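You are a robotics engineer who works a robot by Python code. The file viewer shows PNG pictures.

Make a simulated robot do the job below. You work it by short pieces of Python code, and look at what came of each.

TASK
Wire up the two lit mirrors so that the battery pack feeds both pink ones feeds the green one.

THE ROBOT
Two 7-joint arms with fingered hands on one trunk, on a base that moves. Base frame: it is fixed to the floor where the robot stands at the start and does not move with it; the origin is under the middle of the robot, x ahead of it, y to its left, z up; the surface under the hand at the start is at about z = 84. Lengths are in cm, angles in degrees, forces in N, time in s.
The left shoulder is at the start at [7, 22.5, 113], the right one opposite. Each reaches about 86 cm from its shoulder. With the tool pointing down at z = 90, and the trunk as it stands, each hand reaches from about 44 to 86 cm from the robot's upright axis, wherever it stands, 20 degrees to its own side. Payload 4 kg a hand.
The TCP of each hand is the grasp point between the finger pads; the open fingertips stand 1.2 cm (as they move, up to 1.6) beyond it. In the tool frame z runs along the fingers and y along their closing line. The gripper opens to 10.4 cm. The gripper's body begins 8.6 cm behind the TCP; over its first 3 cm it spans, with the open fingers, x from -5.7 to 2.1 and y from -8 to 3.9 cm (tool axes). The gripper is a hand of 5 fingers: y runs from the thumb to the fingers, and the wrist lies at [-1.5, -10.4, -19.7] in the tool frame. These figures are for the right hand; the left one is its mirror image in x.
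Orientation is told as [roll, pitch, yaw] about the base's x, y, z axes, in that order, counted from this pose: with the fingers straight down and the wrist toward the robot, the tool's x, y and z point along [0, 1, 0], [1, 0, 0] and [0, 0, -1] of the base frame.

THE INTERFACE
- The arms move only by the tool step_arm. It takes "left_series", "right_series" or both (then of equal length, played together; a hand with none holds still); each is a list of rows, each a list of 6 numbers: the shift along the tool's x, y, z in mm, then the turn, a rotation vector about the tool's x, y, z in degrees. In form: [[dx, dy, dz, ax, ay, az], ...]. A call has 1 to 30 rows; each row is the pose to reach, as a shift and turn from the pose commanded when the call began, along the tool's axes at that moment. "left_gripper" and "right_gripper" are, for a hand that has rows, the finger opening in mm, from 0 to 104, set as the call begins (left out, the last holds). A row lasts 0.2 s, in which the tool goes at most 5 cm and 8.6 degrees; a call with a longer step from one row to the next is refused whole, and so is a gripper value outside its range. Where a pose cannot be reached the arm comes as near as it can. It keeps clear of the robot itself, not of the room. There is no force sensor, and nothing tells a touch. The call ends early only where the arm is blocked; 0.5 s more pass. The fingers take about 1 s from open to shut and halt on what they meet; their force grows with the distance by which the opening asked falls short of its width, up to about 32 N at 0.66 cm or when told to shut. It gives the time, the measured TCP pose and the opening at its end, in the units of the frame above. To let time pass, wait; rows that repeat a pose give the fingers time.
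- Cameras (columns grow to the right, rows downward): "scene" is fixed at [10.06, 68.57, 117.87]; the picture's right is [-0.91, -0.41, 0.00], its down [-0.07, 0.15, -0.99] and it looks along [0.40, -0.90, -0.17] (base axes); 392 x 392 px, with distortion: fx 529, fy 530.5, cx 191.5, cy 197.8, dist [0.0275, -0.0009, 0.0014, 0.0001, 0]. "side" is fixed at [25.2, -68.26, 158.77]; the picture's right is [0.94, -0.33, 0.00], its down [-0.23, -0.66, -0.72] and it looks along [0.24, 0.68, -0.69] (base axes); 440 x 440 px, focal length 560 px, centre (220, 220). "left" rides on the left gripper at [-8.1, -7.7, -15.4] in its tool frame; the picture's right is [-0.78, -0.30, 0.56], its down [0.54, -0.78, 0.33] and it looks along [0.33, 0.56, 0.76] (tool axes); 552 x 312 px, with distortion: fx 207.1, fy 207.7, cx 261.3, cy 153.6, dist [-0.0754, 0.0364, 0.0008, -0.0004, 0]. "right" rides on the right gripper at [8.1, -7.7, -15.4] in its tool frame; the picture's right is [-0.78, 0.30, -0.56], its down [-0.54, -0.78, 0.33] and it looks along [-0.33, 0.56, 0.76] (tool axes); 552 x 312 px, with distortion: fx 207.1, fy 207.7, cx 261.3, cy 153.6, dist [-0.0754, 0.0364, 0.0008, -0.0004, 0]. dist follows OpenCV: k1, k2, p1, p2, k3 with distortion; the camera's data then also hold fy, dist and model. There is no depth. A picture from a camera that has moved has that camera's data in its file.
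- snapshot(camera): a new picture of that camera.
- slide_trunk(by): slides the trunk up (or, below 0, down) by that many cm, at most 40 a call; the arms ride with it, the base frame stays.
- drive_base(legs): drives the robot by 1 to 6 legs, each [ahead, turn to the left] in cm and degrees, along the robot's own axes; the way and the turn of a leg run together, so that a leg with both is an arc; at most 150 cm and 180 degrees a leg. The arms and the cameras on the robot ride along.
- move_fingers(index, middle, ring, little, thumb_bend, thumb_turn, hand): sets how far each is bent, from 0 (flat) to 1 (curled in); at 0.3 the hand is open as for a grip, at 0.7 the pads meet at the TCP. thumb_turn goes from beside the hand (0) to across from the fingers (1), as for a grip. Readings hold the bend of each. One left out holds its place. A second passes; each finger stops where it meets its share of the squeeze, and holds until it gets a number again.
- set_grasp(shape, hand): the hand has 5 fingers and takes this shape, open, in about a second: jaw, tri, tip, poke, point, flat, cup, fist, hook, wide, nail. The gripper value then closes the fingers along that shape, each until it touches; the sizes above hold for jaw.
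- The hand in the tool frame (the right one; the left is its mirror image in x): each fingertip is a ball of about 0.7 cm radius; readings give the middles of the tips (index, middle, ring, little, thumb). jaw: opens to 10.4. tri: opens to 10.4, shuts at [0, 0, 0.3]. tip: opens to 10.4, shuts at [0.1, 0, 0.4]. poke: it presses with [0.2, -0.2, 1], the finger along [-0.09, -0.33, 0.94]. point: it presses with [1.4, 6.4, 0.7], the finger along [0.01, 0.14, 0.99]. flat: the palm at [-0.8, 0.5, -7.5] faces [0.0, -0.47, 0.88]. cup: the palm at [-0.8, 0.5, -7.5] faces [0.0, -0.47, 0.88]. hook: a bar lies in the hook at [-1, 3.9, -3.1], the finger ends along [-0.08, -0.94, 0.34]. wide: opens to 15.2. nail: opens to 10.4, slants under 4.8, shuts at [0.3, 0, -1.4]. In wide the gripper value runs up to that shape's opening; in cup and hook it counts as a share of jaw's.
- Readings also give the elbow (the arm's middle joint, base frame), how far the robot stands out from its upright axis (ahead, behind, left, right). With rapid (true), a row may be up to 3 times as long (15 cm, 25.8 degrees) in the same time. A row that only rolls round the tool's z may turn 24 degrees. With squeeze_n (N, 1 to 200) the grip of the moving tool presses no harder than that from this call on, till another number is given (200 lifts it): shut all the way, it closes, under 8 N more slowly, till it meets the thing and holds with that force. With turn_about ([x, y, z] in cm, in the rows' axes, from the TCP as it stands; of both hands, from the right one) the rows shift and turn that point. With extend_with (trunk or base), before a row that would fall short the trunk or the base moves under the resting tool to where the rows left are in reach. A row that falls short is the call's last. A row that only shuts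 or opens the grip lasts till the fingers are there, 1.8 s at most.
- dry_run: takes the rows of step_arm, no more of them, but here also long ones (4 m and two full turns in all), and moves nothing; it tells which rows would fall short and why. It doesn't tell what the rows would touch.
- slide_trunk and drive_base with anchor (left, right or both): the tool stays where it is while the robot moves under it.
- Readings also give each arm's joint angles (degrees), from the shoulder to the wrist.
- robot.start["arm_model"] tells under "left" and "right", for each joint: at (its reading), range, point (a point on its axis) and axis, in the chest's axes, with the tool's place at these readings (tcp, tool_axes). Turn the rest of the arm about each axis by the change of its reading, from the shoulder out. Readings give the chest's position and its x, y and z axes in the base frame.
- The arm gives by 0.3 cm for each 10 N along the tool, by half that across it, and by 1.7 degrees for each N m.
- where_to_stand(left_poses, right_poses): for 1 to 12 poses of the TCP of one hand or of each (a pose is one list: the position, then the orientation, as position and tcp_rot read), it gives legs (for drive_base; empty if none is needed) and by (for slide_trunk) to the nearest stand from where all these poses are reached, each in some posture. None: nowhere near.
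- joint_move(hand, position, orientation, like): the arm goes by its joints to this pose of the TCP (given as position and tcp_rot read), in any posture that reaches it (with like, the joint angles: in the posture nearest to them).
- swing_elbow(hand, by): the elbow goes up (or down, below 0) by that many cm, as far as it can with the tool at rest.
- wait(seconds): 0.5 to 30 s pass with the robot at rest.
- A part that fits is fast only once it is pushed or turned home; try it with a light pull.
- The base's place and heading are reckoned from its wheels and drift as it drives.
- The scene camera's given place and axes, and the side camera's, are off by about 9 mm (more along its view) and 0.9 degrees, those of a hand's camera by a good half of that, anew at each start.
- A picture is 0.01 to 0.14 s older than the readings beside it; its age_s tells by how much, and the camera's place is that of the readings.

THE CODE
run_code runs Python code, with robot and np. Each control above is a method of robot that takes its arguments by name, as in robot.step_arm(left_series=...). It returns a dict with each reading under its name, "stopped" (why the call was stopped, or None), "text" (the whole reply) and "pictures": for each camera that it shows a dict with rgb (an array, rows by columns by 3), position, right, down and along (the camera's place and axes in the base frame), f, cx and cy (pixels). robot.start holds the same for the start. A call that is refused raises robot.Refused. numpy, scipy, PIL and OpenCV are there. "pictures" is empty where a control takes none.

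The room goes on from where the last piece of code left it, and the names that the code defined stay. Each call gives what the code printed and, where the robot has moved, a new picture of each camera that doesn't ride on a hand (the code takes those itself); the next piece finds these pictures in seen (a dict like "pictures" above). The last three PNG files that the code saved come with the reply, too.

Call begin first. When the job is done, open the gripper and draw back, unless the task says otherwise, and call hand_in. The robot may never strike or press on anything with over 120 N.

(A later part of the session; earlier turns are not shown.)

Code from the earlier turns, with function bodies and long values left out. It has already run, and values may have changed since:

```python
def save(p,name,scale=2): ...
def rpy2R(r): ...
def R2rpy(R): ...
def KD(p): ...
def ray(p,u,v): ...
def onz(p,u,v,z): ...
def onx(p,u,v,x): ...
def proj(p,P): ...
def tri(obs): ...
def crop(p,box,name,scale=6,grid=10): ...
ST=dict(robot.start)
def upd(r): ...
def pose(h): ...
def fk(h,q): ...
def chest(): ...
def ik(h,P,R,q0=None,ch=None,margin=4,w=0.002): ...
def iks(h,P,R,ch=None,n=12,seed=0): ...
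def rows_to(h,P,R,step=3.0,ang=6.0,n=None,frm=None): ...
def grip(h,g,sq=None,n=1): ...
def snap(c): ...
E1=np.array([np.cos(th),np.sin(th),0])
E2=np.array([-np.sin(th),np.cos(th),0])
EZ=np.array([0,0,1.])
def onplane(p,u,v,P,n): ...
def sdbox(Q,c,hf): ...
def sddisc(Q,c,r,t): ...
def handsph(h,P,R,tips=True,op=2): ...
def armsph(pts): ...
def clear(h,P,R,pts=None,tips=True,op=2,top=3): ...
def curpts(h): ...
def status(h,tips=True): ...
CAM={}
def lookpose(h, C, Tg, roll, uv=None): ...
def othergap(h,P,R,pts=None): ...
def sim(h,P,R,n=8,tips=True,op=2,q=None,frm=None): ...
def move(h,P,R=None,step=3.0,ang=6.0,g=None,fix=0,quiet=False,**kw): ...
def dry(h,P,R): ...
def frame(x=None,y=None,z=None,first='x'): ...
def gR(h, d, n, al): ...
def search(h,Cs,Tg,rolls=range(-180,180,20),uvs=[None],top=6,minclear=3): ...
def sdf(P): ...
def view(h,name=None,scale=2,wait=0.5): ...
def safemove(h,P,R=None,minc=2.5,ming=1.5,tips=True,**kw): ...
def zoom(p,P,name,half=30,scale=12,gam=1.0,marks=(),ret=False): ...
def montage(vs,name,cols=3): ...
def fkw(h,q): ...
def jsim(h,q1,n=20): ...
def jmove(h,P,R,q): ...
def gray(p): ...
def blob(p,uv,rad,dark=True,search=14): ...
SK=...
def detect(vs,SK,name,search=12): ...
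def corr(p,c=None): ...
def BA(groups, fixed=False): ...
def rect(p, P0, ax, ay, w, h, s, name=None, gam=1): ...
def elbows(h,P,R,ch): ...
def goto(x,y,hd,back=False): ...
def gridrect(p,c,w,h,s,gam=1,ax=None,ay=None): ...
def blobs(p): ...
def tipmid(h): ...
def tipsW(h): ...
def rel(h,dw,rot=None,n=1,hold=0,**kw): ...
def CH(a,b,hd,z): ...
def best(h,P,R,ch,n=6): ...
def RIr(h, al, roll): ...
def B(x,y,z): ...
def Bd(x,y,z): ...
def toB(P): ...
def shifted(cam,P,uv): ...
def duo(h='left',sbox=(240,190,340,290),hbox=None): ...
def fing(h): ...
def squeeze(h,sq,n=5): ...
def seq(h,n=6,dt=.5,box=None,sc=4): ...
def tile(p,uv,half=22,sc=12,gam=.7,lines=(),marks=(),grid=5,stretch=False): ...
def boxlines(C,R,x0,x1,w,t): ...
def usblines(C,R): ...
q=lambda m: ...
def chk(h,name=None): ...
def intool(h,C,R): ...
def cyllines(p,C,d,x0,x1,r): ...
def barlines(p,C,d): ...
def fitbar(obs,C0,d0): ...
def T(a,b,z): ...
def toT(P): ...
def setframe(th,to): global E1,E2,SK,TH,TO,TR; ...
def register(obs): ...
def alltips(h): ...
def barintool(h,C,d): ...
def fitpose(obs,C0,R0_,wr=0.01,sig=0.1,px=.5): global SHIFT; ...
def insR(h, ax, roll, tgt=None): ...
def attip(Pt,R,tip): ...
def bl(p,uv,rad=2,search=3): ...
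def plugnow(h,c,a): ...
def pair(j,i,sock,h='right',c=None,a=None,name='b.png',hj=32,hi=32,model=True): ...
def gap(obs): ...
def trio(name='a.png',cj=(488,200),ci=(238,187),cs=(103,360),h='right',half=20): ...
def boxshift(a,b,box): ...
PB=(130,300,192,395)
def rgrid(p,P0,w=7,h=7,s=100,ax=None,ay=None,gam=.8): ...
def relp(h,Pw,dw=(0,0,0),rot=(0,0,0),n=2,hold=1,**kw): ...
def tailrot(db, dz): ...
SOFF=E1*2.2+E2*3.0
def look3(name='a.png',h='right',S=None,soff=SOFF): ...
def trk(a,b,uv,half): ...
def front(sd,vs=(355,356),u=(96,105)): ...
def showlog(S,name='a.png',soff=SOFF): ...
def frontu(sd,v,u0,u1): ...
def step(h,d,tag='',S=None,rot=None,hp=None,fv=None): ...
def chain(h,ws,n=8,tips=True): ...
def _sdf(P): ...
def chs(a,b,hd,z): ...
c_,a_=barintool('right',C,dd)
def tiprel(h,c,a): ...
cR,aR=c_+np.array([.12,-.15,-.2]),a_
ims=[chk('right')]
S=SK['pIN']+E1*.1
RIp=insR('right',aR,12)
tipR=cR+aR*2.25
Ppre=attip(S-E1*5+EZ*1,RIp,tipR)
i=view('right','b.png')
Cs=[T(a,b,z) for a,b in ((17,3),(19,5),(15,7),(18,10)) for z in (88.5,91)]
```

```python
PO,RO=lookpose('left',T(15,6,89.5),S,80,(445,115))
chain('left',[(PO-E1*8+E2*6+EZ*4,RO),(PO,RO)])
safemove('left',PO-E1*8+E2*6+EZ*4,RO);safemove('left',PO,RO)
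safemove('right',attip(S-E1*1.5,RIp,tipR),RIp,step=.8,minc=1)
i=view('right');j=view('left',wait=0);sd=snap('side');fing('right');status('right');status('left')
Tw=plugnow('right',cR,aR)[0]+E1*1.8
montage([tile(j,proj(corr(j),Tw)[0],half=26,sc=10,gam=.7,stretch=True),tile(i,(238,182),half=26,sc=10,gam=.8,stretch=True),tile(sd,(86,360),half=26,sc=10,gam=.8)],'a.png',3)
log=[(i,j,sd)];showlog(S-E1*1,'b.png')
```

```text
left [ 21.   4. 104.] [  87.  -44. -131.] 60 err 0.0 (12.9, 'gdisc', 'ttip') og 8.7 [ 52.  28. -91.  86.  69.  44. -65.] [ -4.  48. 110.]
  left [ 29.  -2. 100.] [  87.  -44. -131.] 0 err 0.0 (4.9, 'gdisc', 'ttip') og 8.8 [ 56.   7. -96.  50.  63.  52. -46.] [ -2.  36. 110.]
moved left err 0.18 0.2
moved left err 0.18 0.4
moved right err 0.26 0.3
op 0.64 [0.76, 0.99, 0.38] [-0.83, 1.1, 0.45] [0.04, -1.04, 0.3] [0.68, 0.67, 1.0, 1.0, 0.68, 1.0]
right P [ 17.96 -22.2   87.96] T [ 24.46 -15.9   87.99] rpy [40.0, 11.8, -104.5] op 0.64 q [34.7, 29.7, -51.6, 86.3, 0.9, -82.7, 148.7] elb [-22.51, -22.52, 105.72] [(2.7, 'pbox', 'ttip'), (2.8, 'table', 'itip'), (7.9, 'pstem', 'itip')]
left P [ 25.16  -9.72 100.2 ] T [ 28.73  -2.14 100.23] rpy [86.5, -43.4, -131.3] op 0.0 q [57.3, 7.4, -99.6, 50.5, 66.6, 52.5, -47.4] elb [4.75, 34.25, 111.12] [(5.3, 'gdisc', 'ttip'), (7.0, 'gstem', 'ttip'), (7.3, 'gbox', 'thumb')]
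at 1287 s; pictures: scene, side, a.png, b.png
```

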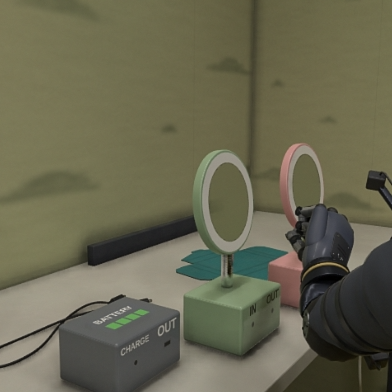

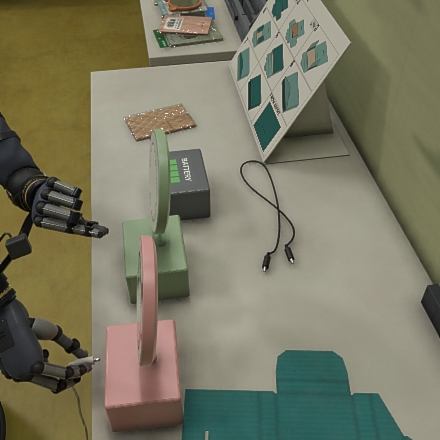

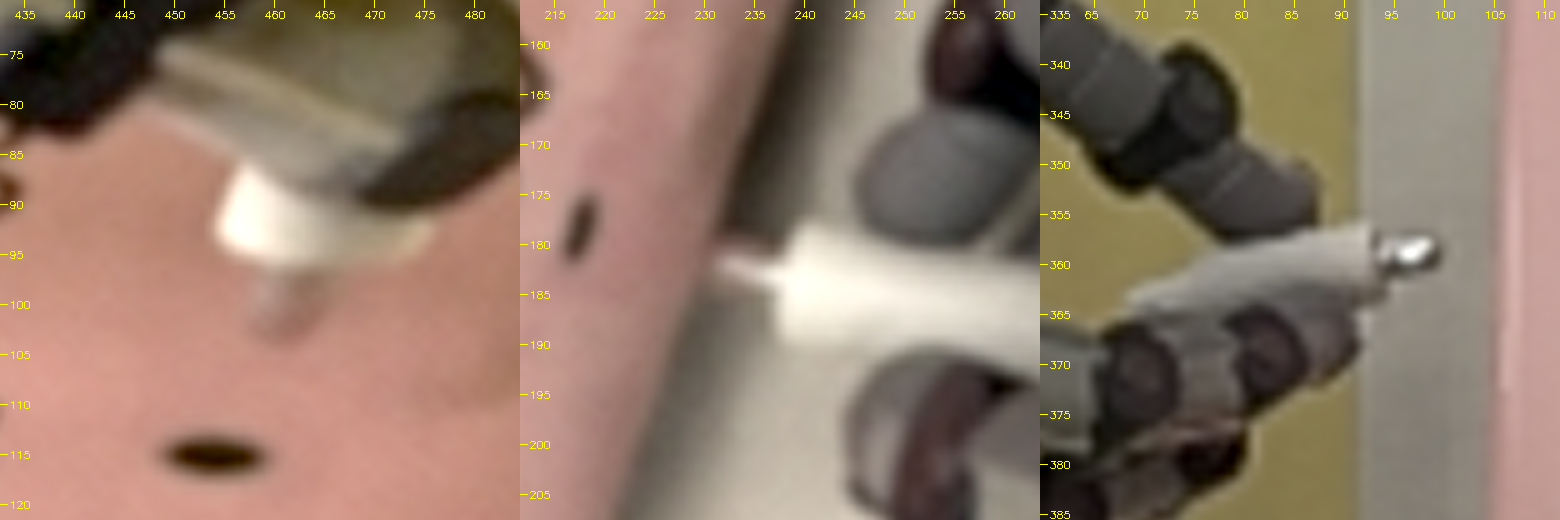

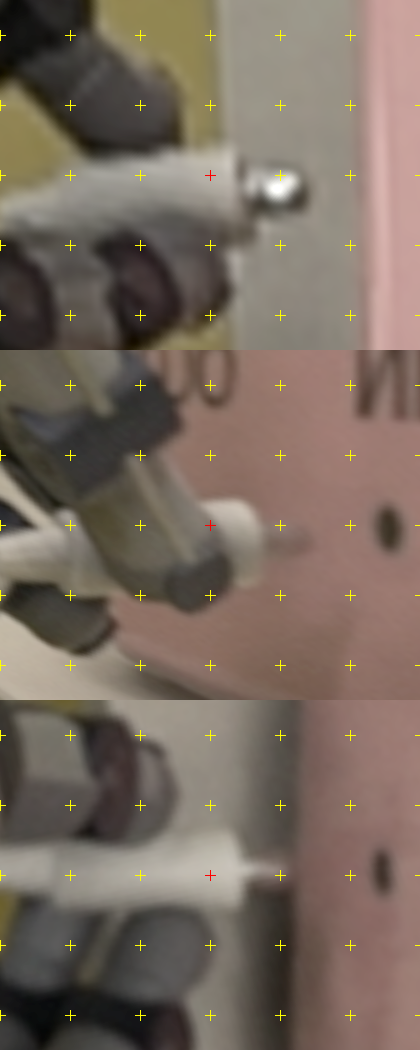

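```python
Cc=S-E1*3.6
montage([rgrid(sd,Cc+SOFF,6,4,110),rgrid(j,Cc,6,4,110,ax=E1,ay=-EZ,gam=.7),rgrid(i,Cc,6,4,110)],'a.png',1)
print(toT(corr(i)['position']),toT(corr(j)['position']))
d=gap([(i,(229.8,181.3),(217.7,178.6)),(j,(460.4,103.8),(454,115))])
```

```text
[ 20.63 -11.52 105.58] [16.    5.2  90.38]
socket - tip (a,b,z) [1.11 0.02 0.19] [0.06, 0.06] [0.02, 0.02] socket [ 28.37 -15.89  88.02]
at 1287 s; pictures: a.png
```

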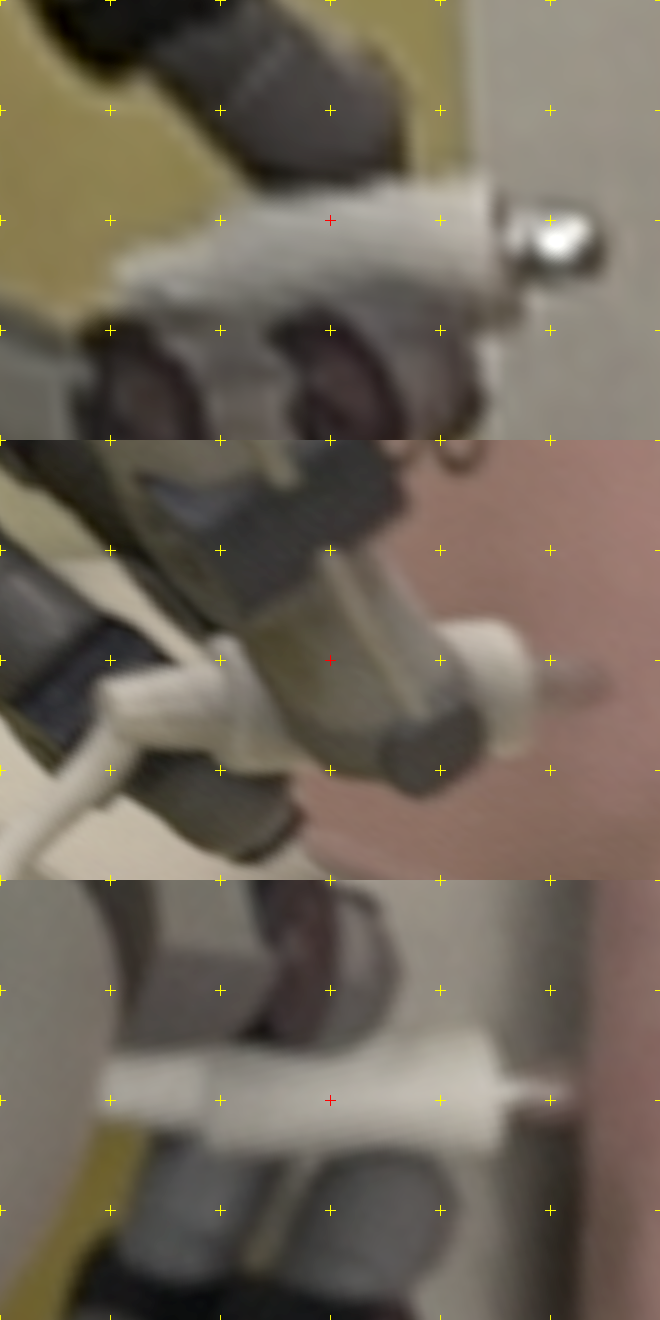

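```python
S=T(28.37,-15.89,88.02)
relp('right',S-E1*1.11-EZ*.19,dw=E1*.75+E2*.02+EZ*.19,rot=tailrot(1.8,2.0),n=6)
i=view('right');j=view('left',wait=0);sd=snap('side');fing('right');status('right')
montage([tile(j,(457,108),half=16,sc=16,gam=.7,stretch=True),tile(i,(232,182),half=16,sc=16,gam=.8,stretch=True),tile(sd,(96,358),half=16,sc=16,gam=.8)],'a.png',3)
log=[(i,j,sd)];showlog(S,'b.png')
```

```text
op 0.56 [0.97, 1.01, 0.38] [-1.01, 1.02, 0.32] [0.04, -1.04, 0.3] [0.68, 0.68, 1.0, 1.0, 0.68, 1.0]
right P [ 18.77 -22.17  88.24] T [ 25.24 -15.69  88.27] rpy [38.0, 12.0, -106.8] op 0.56 q [36.6, 27.5, -50.9, 83.5, 2.3, -84.9, 147.5] elb [-21.21, -22.04, 105.76] [(1.9, 'pbox', 'ttip'), (3.0, 'table', 'itip'), (7.2, 'pdisc', 'cam')]
at 1291 s; pictures: scene, side, a.png, b.png
```

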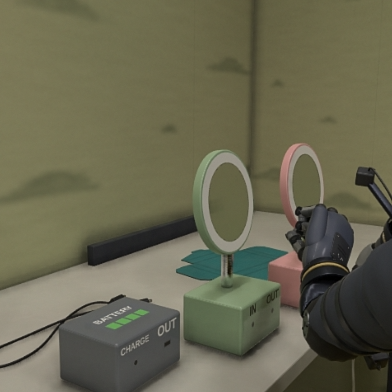

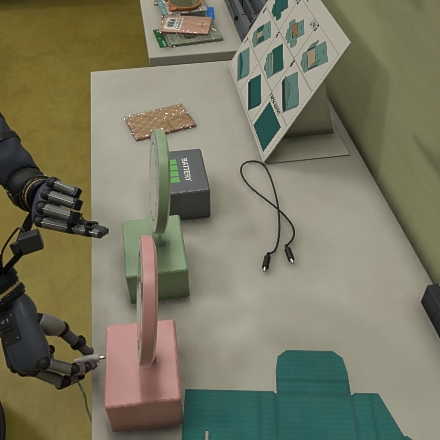

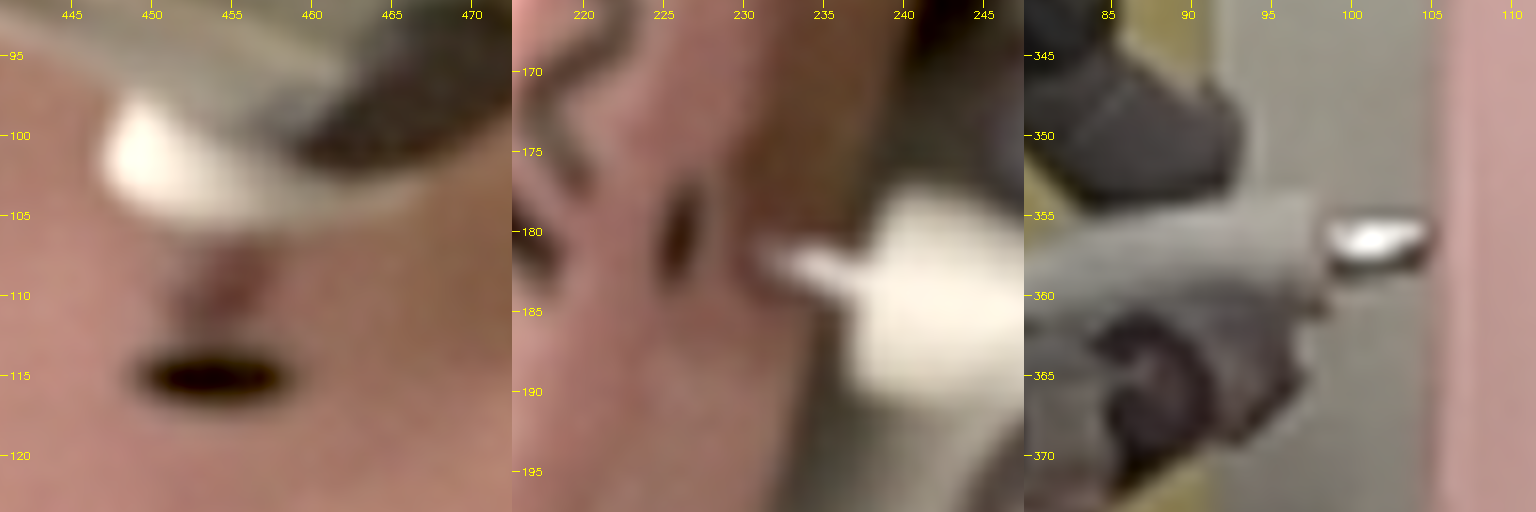

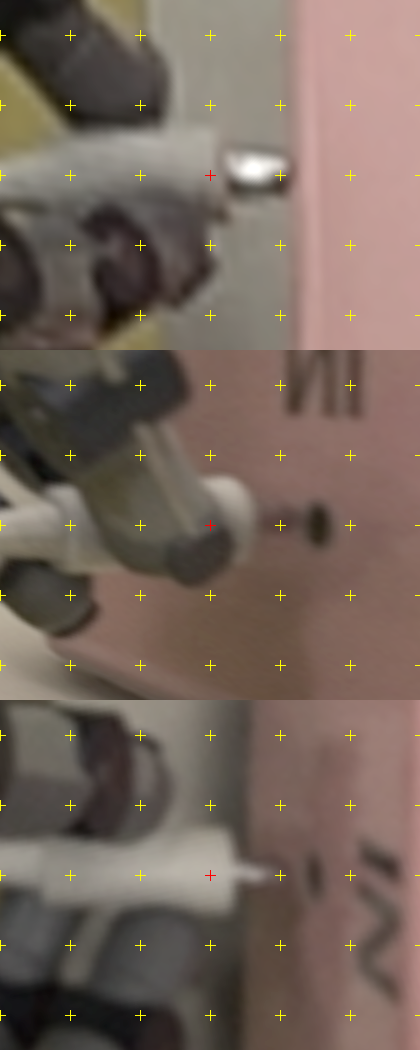

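```python
SD1=sd
def colprof(p,u,v0,v1,ch=2):
    return np.asarray(p['rgb']).astype(float)[v0:v1,u-1:u+2,ch].mean(1).round()
def step(h,d,tag='',S=None,rot=None,n=None):
    if d is not None:
        if rot is None: rel(h,d,n=n or max(2,int(np.linalg.norm(d)/.25)),hold=1)
        else: relp(h,S,d,rot,n=n or 4)
    i=view(h);j=view('left' if h=='right' else 'right',wait=0);sd=snap('side');log.append((i,j,sd))
    print(tag,toT(pose(h)[0]),ST[h+'_tcp_rot'],'box',boxshift(SD1,sd,PB),'op',ST[h+'_opening'],ST[h+'_bend'])
def showobs(name='a.png',cj=(455,106),cs=(97,358),ci=(238,184),half=17):
    n=len(log);sc=min(12,int(1560/n/2/half))
    montage([tile(l[2],cs,half,sc,.8) for l in log]+[tile(l[1],cj,half,sc,.7,stretch=True) for l in log]+[tile(l[0],ci,half,sc,.8,stretch=True) for l in log],name,n)
log=[]
step('right',E1*.4-EZ*.06,'4')
for k in (5.5,7,8.5): step('right',E1*.15,str(k))
showobs();showlog(S,'b.png')
```

```text
4 [ 25.56 -15.88  88.18] [38.0, 12.0, -106.8] box [-0.01  0.01] op 0.56 [0.68, 0.68, 1.0, 1.0, 0.68, 1.0]
5.5 [ 25.8  -15.87  88.25] [38.0, 12.0, -106.8] box [-0.01  0.01] op 0.56 [0.68, 0.68, 1.0, 1.0, 0.68, 1.0]
7 [ 25.85 -15.71  88.  ] [38.0, 12.0, -106.9] box [0.   0.02] op 0.55 [0.68, 0.67, 1.0, 1.0, 0.69, 1.0]
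8.5 [ 25.93 -15.71  88.21] [38.0, 12.0, -106.9] box [-0.01  0.01] op 0.55 [0.68, 0.67, 1.0, 1.0, 0.69, 1.0]
at 1297 s; pictures: scene, side, a.png, b.png
```

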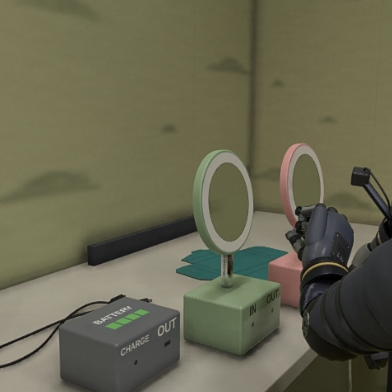

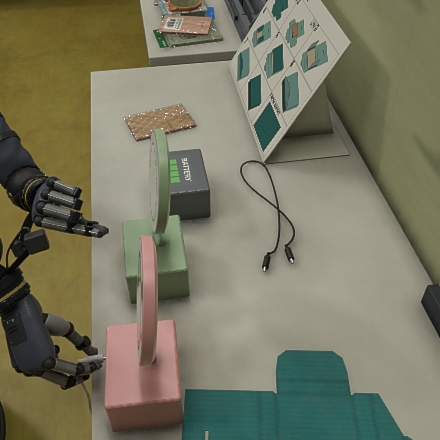

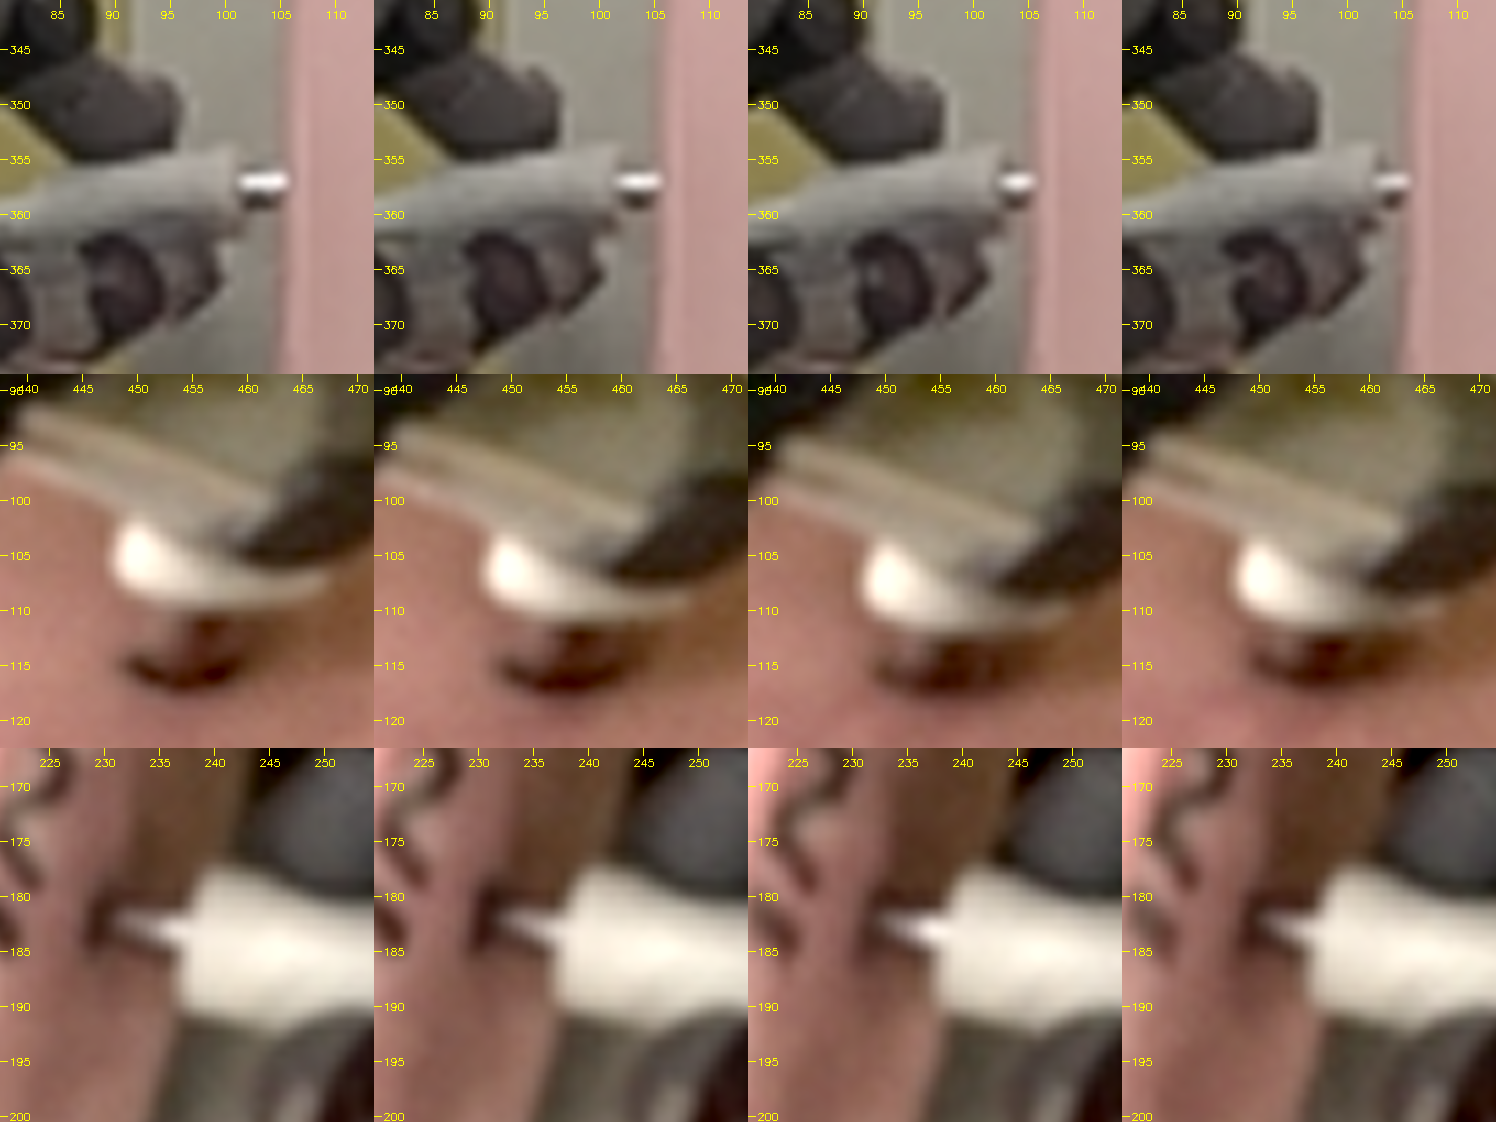

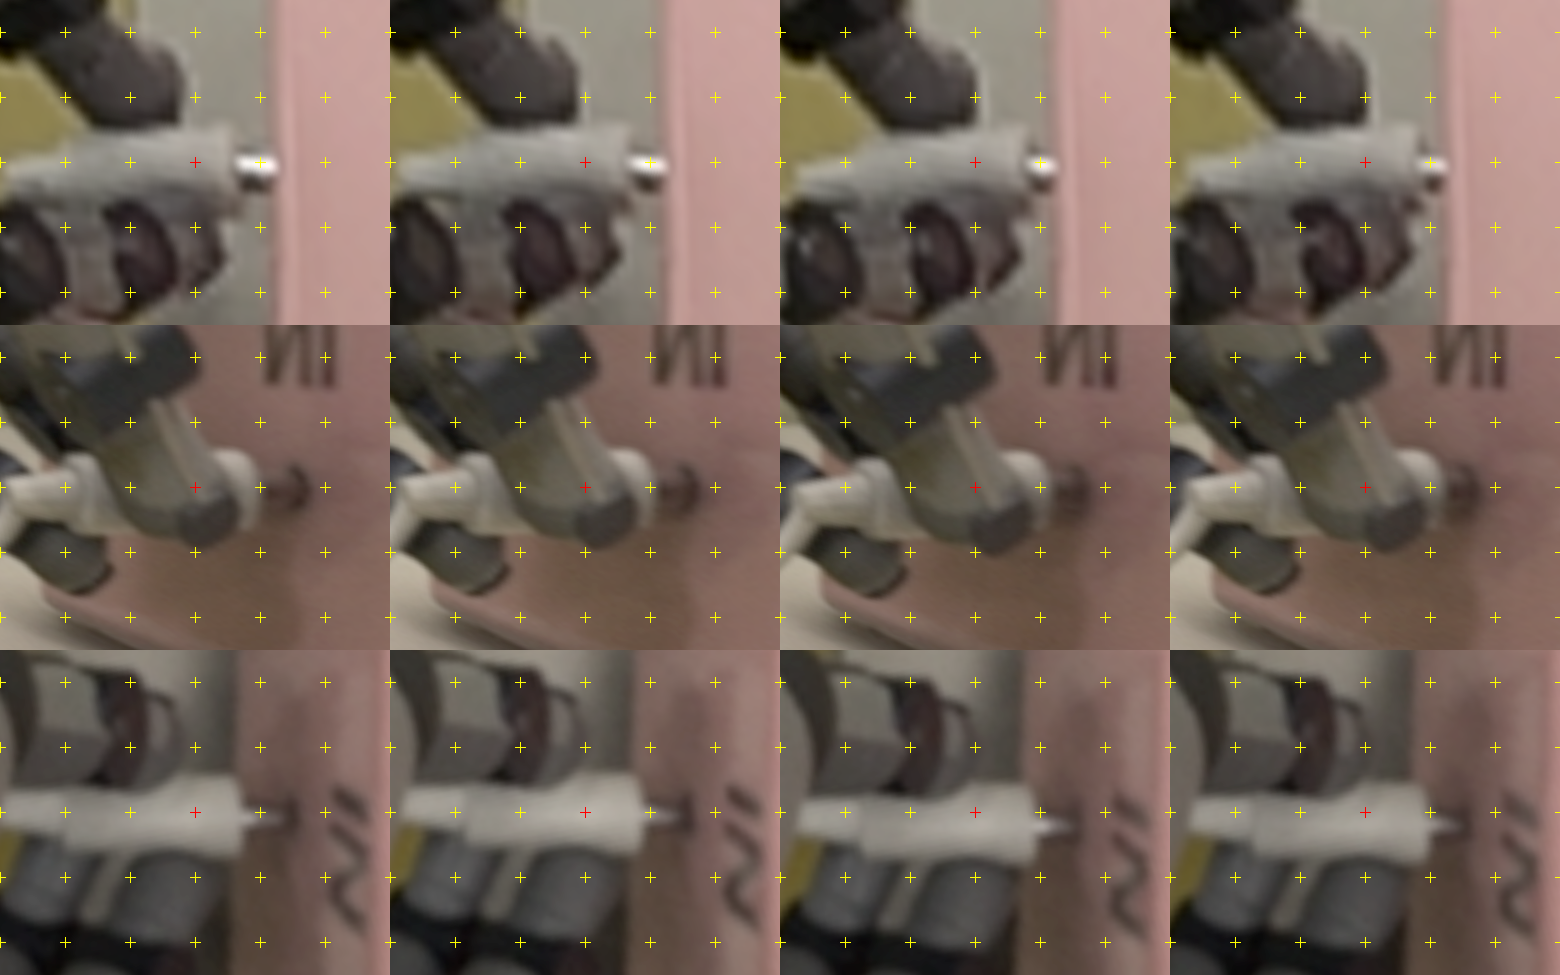

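```python
def wiggle(h,Pw,amp=3.5,adv=0.1,turns=1,npt=8,lat=0.0,ax=None,roll=0):
    ax=E1 if ax is None else ax
    P,R=pose(h);rows=[];N=turns*npt
    for k in range(1,N+2):
        ph=2*np.pi*k/npt;m=0 if k==N+1 else 1
        rot=m*(amp*(E2*np.cos(ph)+EZ*np.sin(ph))+roll*ax*np.sin(ph));d=ax*adv*min(1,k/3)+m*lat*(E2*np.cos(ph)+EZ*np.sin(ph))
        rows.append(list(map(float,np.r_[R.T@d*10,R.T@rot])))
    rows.append(rows[-1])
    return upd(robot.step_arm(**{h+'_series':rows},turn_about=list(map(float,R.T@(np.array(Pw)-P)))))
log=[log[-1]]
wiggle('right',S,3.5,.1,turns=2,npt=10);step('right',None,'w1')
wiggle('right',S,3.5,.1,turns=2,npt=10);step('right',None,'w2')
showobs();showlog(S,'b.png')
```

```text
w1 [ 26.13 -15.79  88.15] [38.0, 11.6, -107.0] box [-0.01  0.01] op 0.6 [0.68, 0.68, 1.0, 1.0, 0.68, 1.0]
w2 [ 26.18 -15.84  88.12] [38.0, 11.8, -107.1] box [0.   0.05] op 0.67 [0.68, 0.68, 1.0, 1.0, 0.68, 1.0]
at 1307 s; pictures: scene, side, a.png, b.png
```

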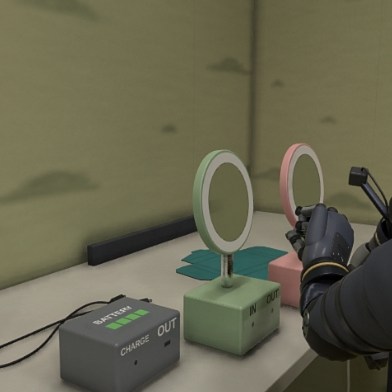

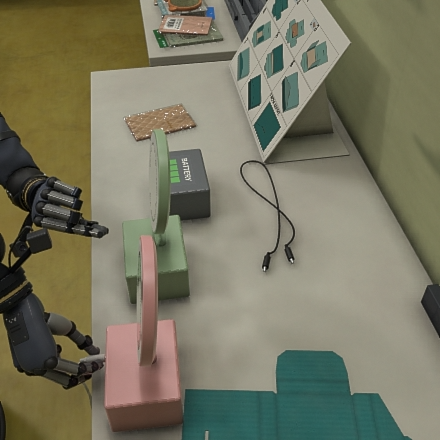

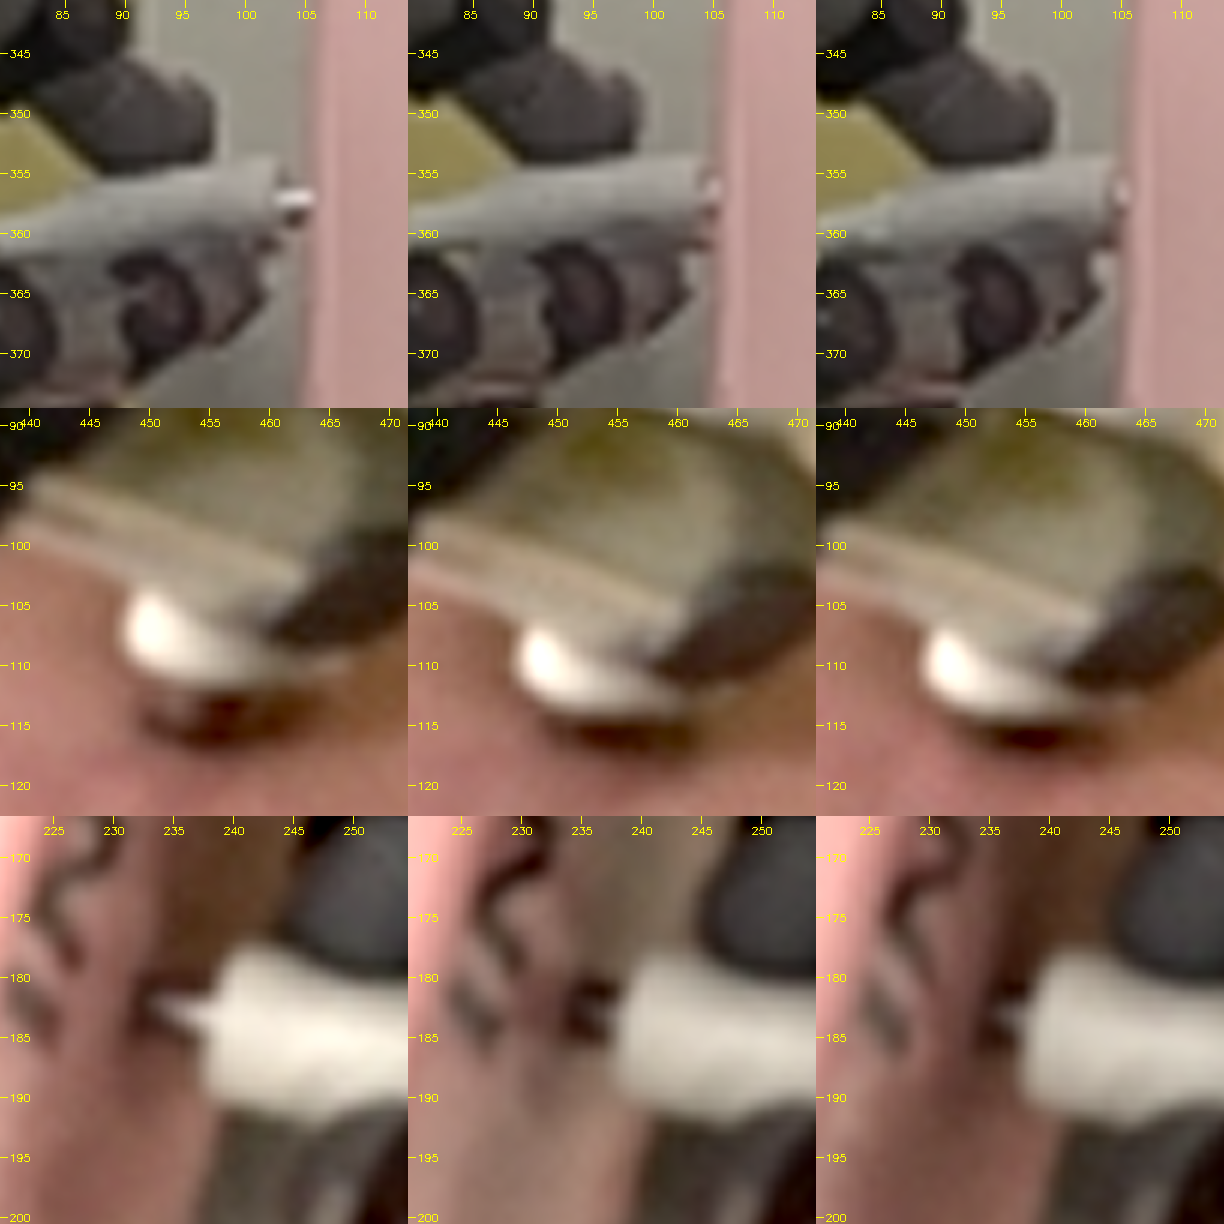

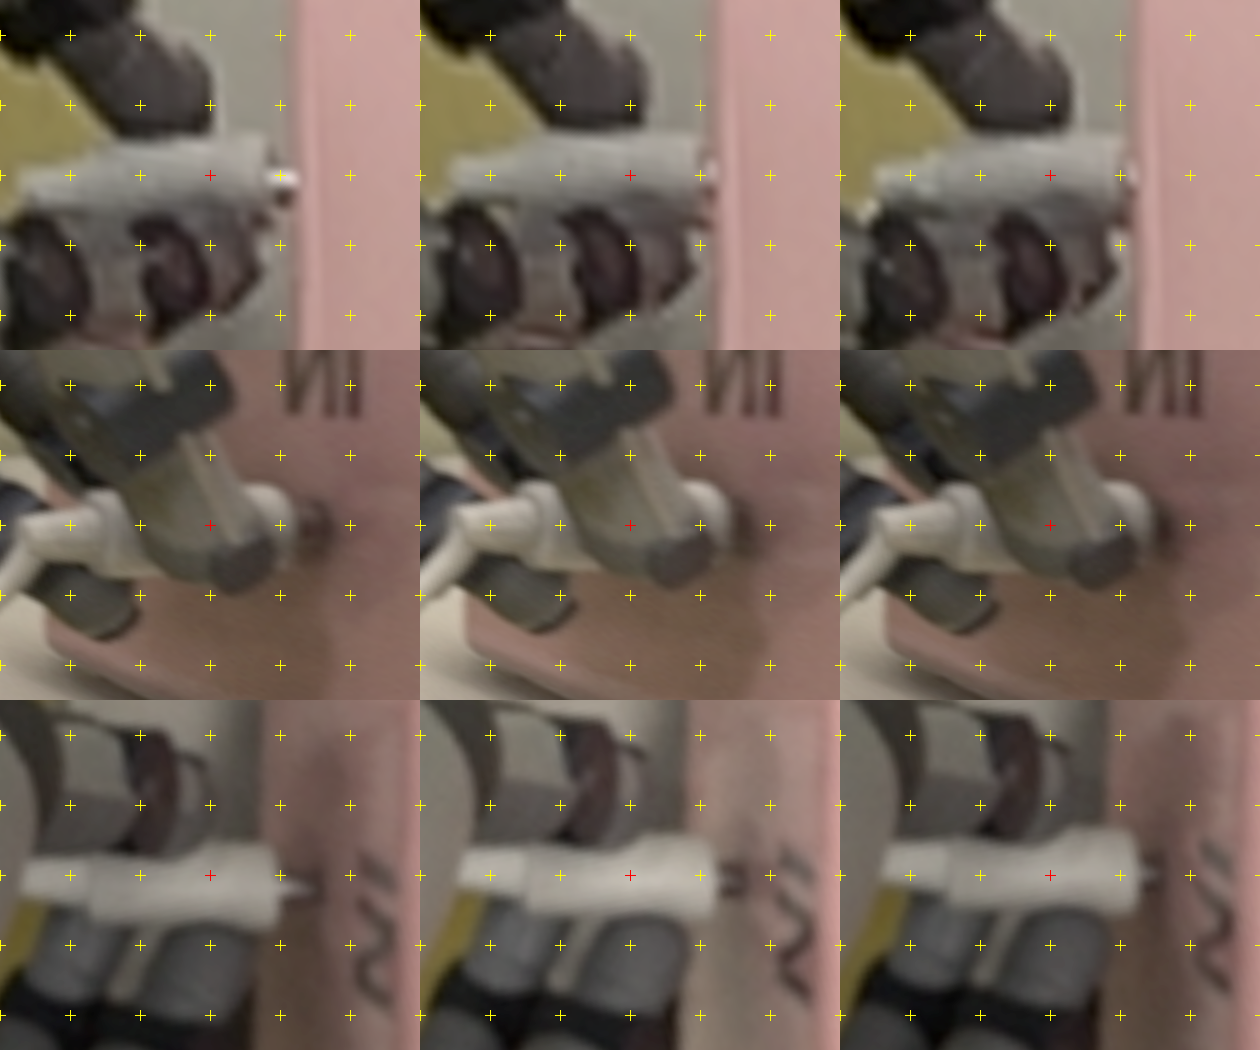

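```python
log=[log[-1]]
for k in range(3):
    wiggle('right',S,3.0,.15,turns=2,npt=10);step('right',None,'w%d'%k)
showobs();showlog(S,'b.png')
```

```text
w0 [ 26.22 -15.64  88.25] [38.1, 11.8, -106.8] box [0.03 0.04] op 0.66 [0.68, 0.68, 1.0, 1.0, 0.68, 1.0]
w1 [ 26.27 -15.66  88.23] [37.9, 11.7, -107.0] box [0.01 0.04] op 0.6 [0.68, 0.68, 1.0, 1.0, 0.68, 1.0]
w2 [ 26.55 -15.74  88.22] [38.0, 11.5, -106.7] box [0.   0.03] op 0.51 [0.68, 0.67, 1.0, 1.0, 0.69, 1.0]
at 1322 s; pictures: scene, side, a.png, b.png
```

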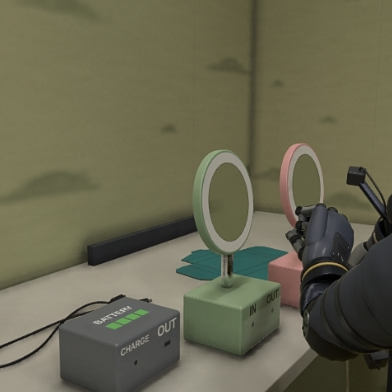

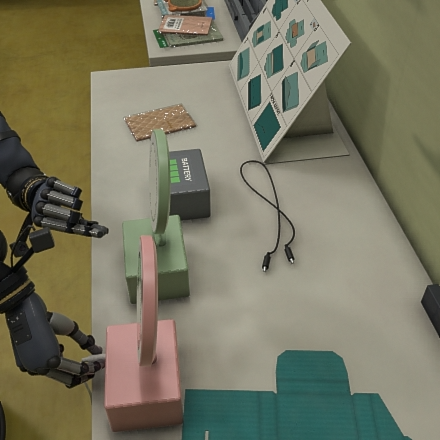

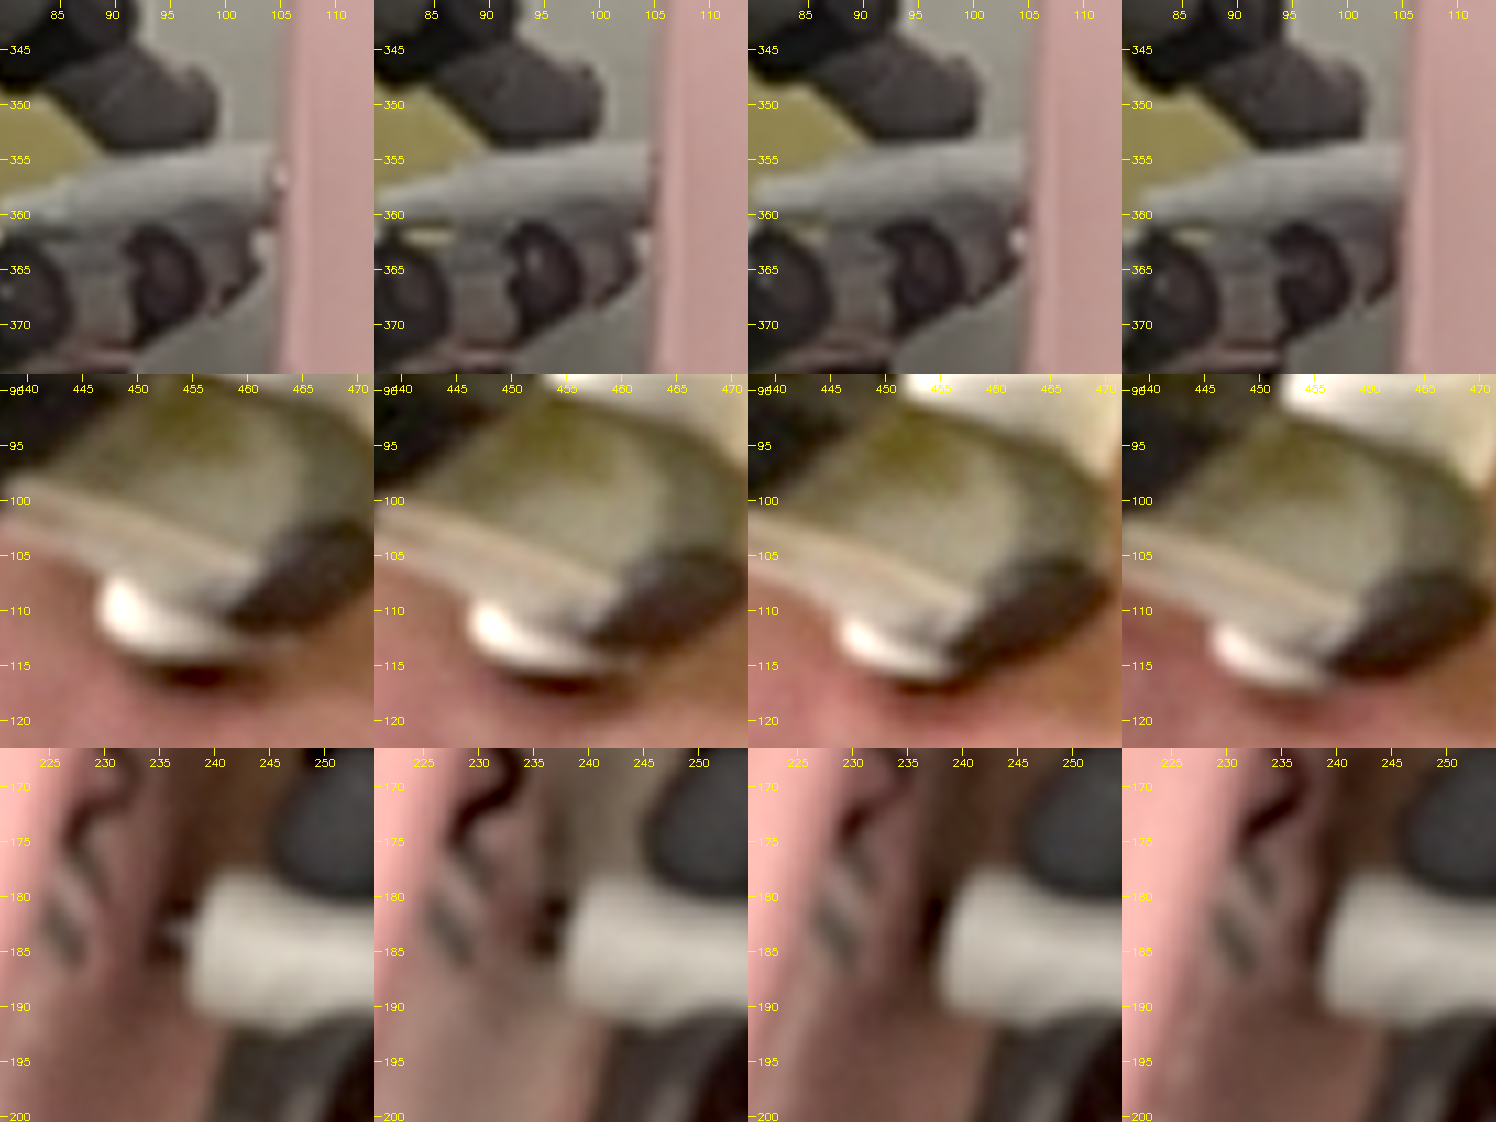

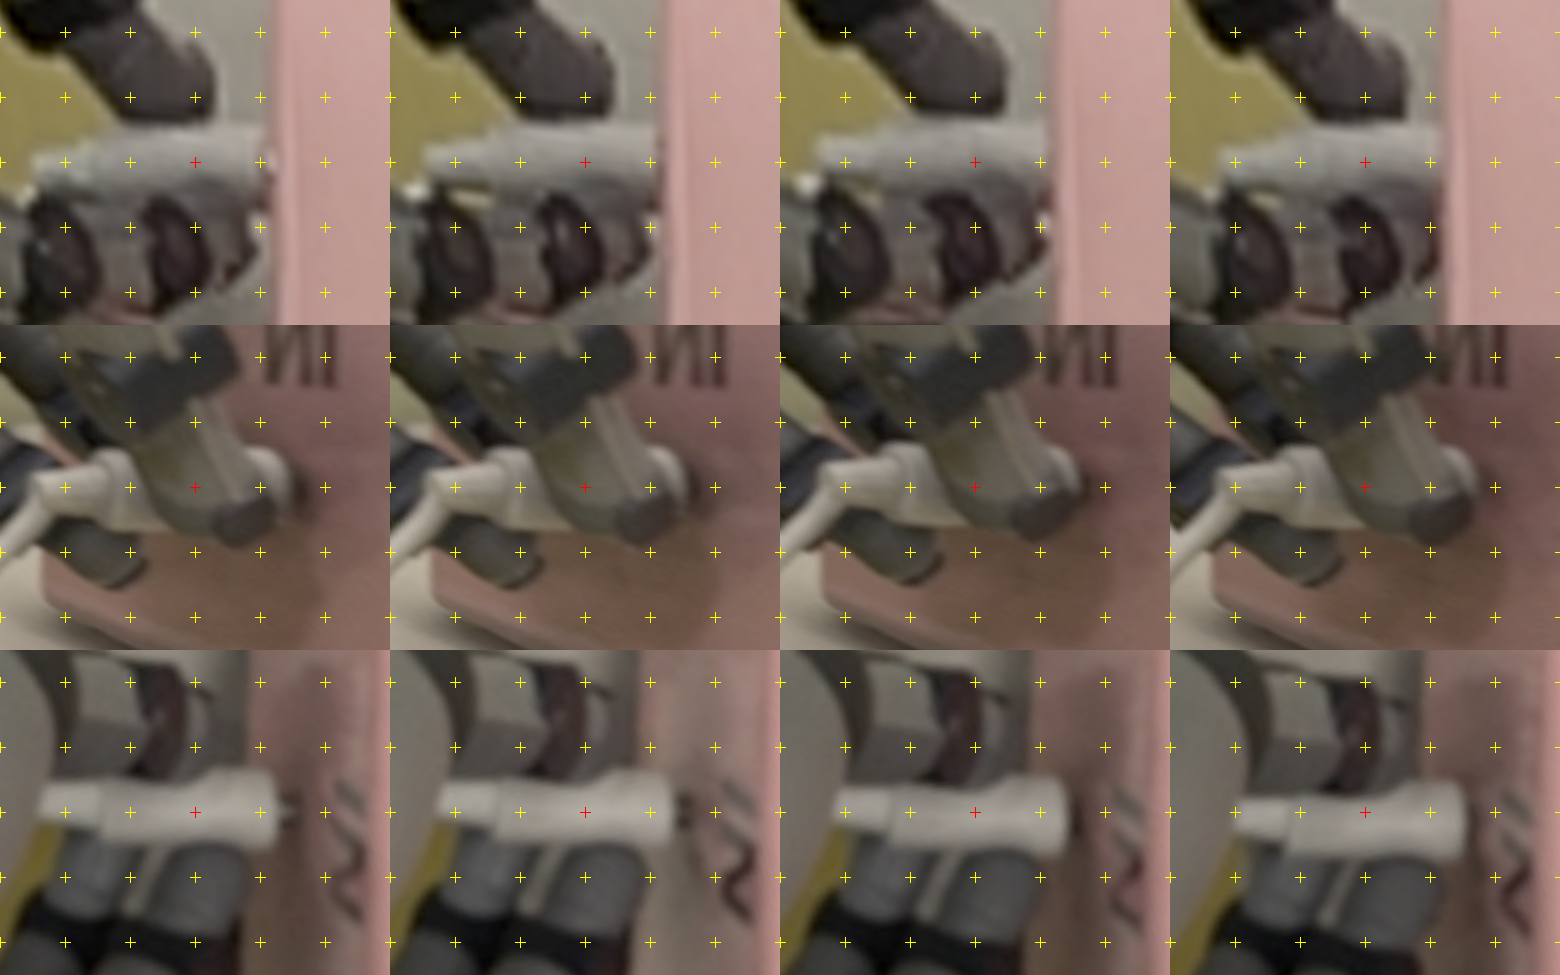

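```python
log=[log[-1]]
for k,adv in enumerate((.05,.12,.12)):
    wiggle('right',S,3.0,adv,turns=2,npt=10);step('right',None,'w%d'%k)
showobs(cj=(457,108));showlog(S,'b.png');fing('right')
```

```text
w0 [ 26.55 -15.77  88.31] [37.9, 11.7, -107.0] box [0.01 0.04] op 0.7 [0.68, 0.68, 1.0, 1.0, 0.68, 1.0]
w1 [ 26.75 -15.82  88.23] [37.8, 11.8, -106.9] box [0.02 0.11] op 0.57 [0.67, 0.68, 1.0, 1.0, 0.68, 1.0]
w2 [ 26.85 -15.73  88.21] [37.7, 11.7, -106.9] box [0.02 0.07] op 0.85 [0.69, 0.68, 1.0, 1.0, 0.68, 1.0]
op 0.85 [0.69, 1.16, 0.28] [-0.92, 1.01, 0.4] [0.02, -1.03, 0.12] [0.69, 0.68, 1.0, 1.0, 0.68, 1.0]
at 1338 s; pictures: scene, side, a.png, b.png
```

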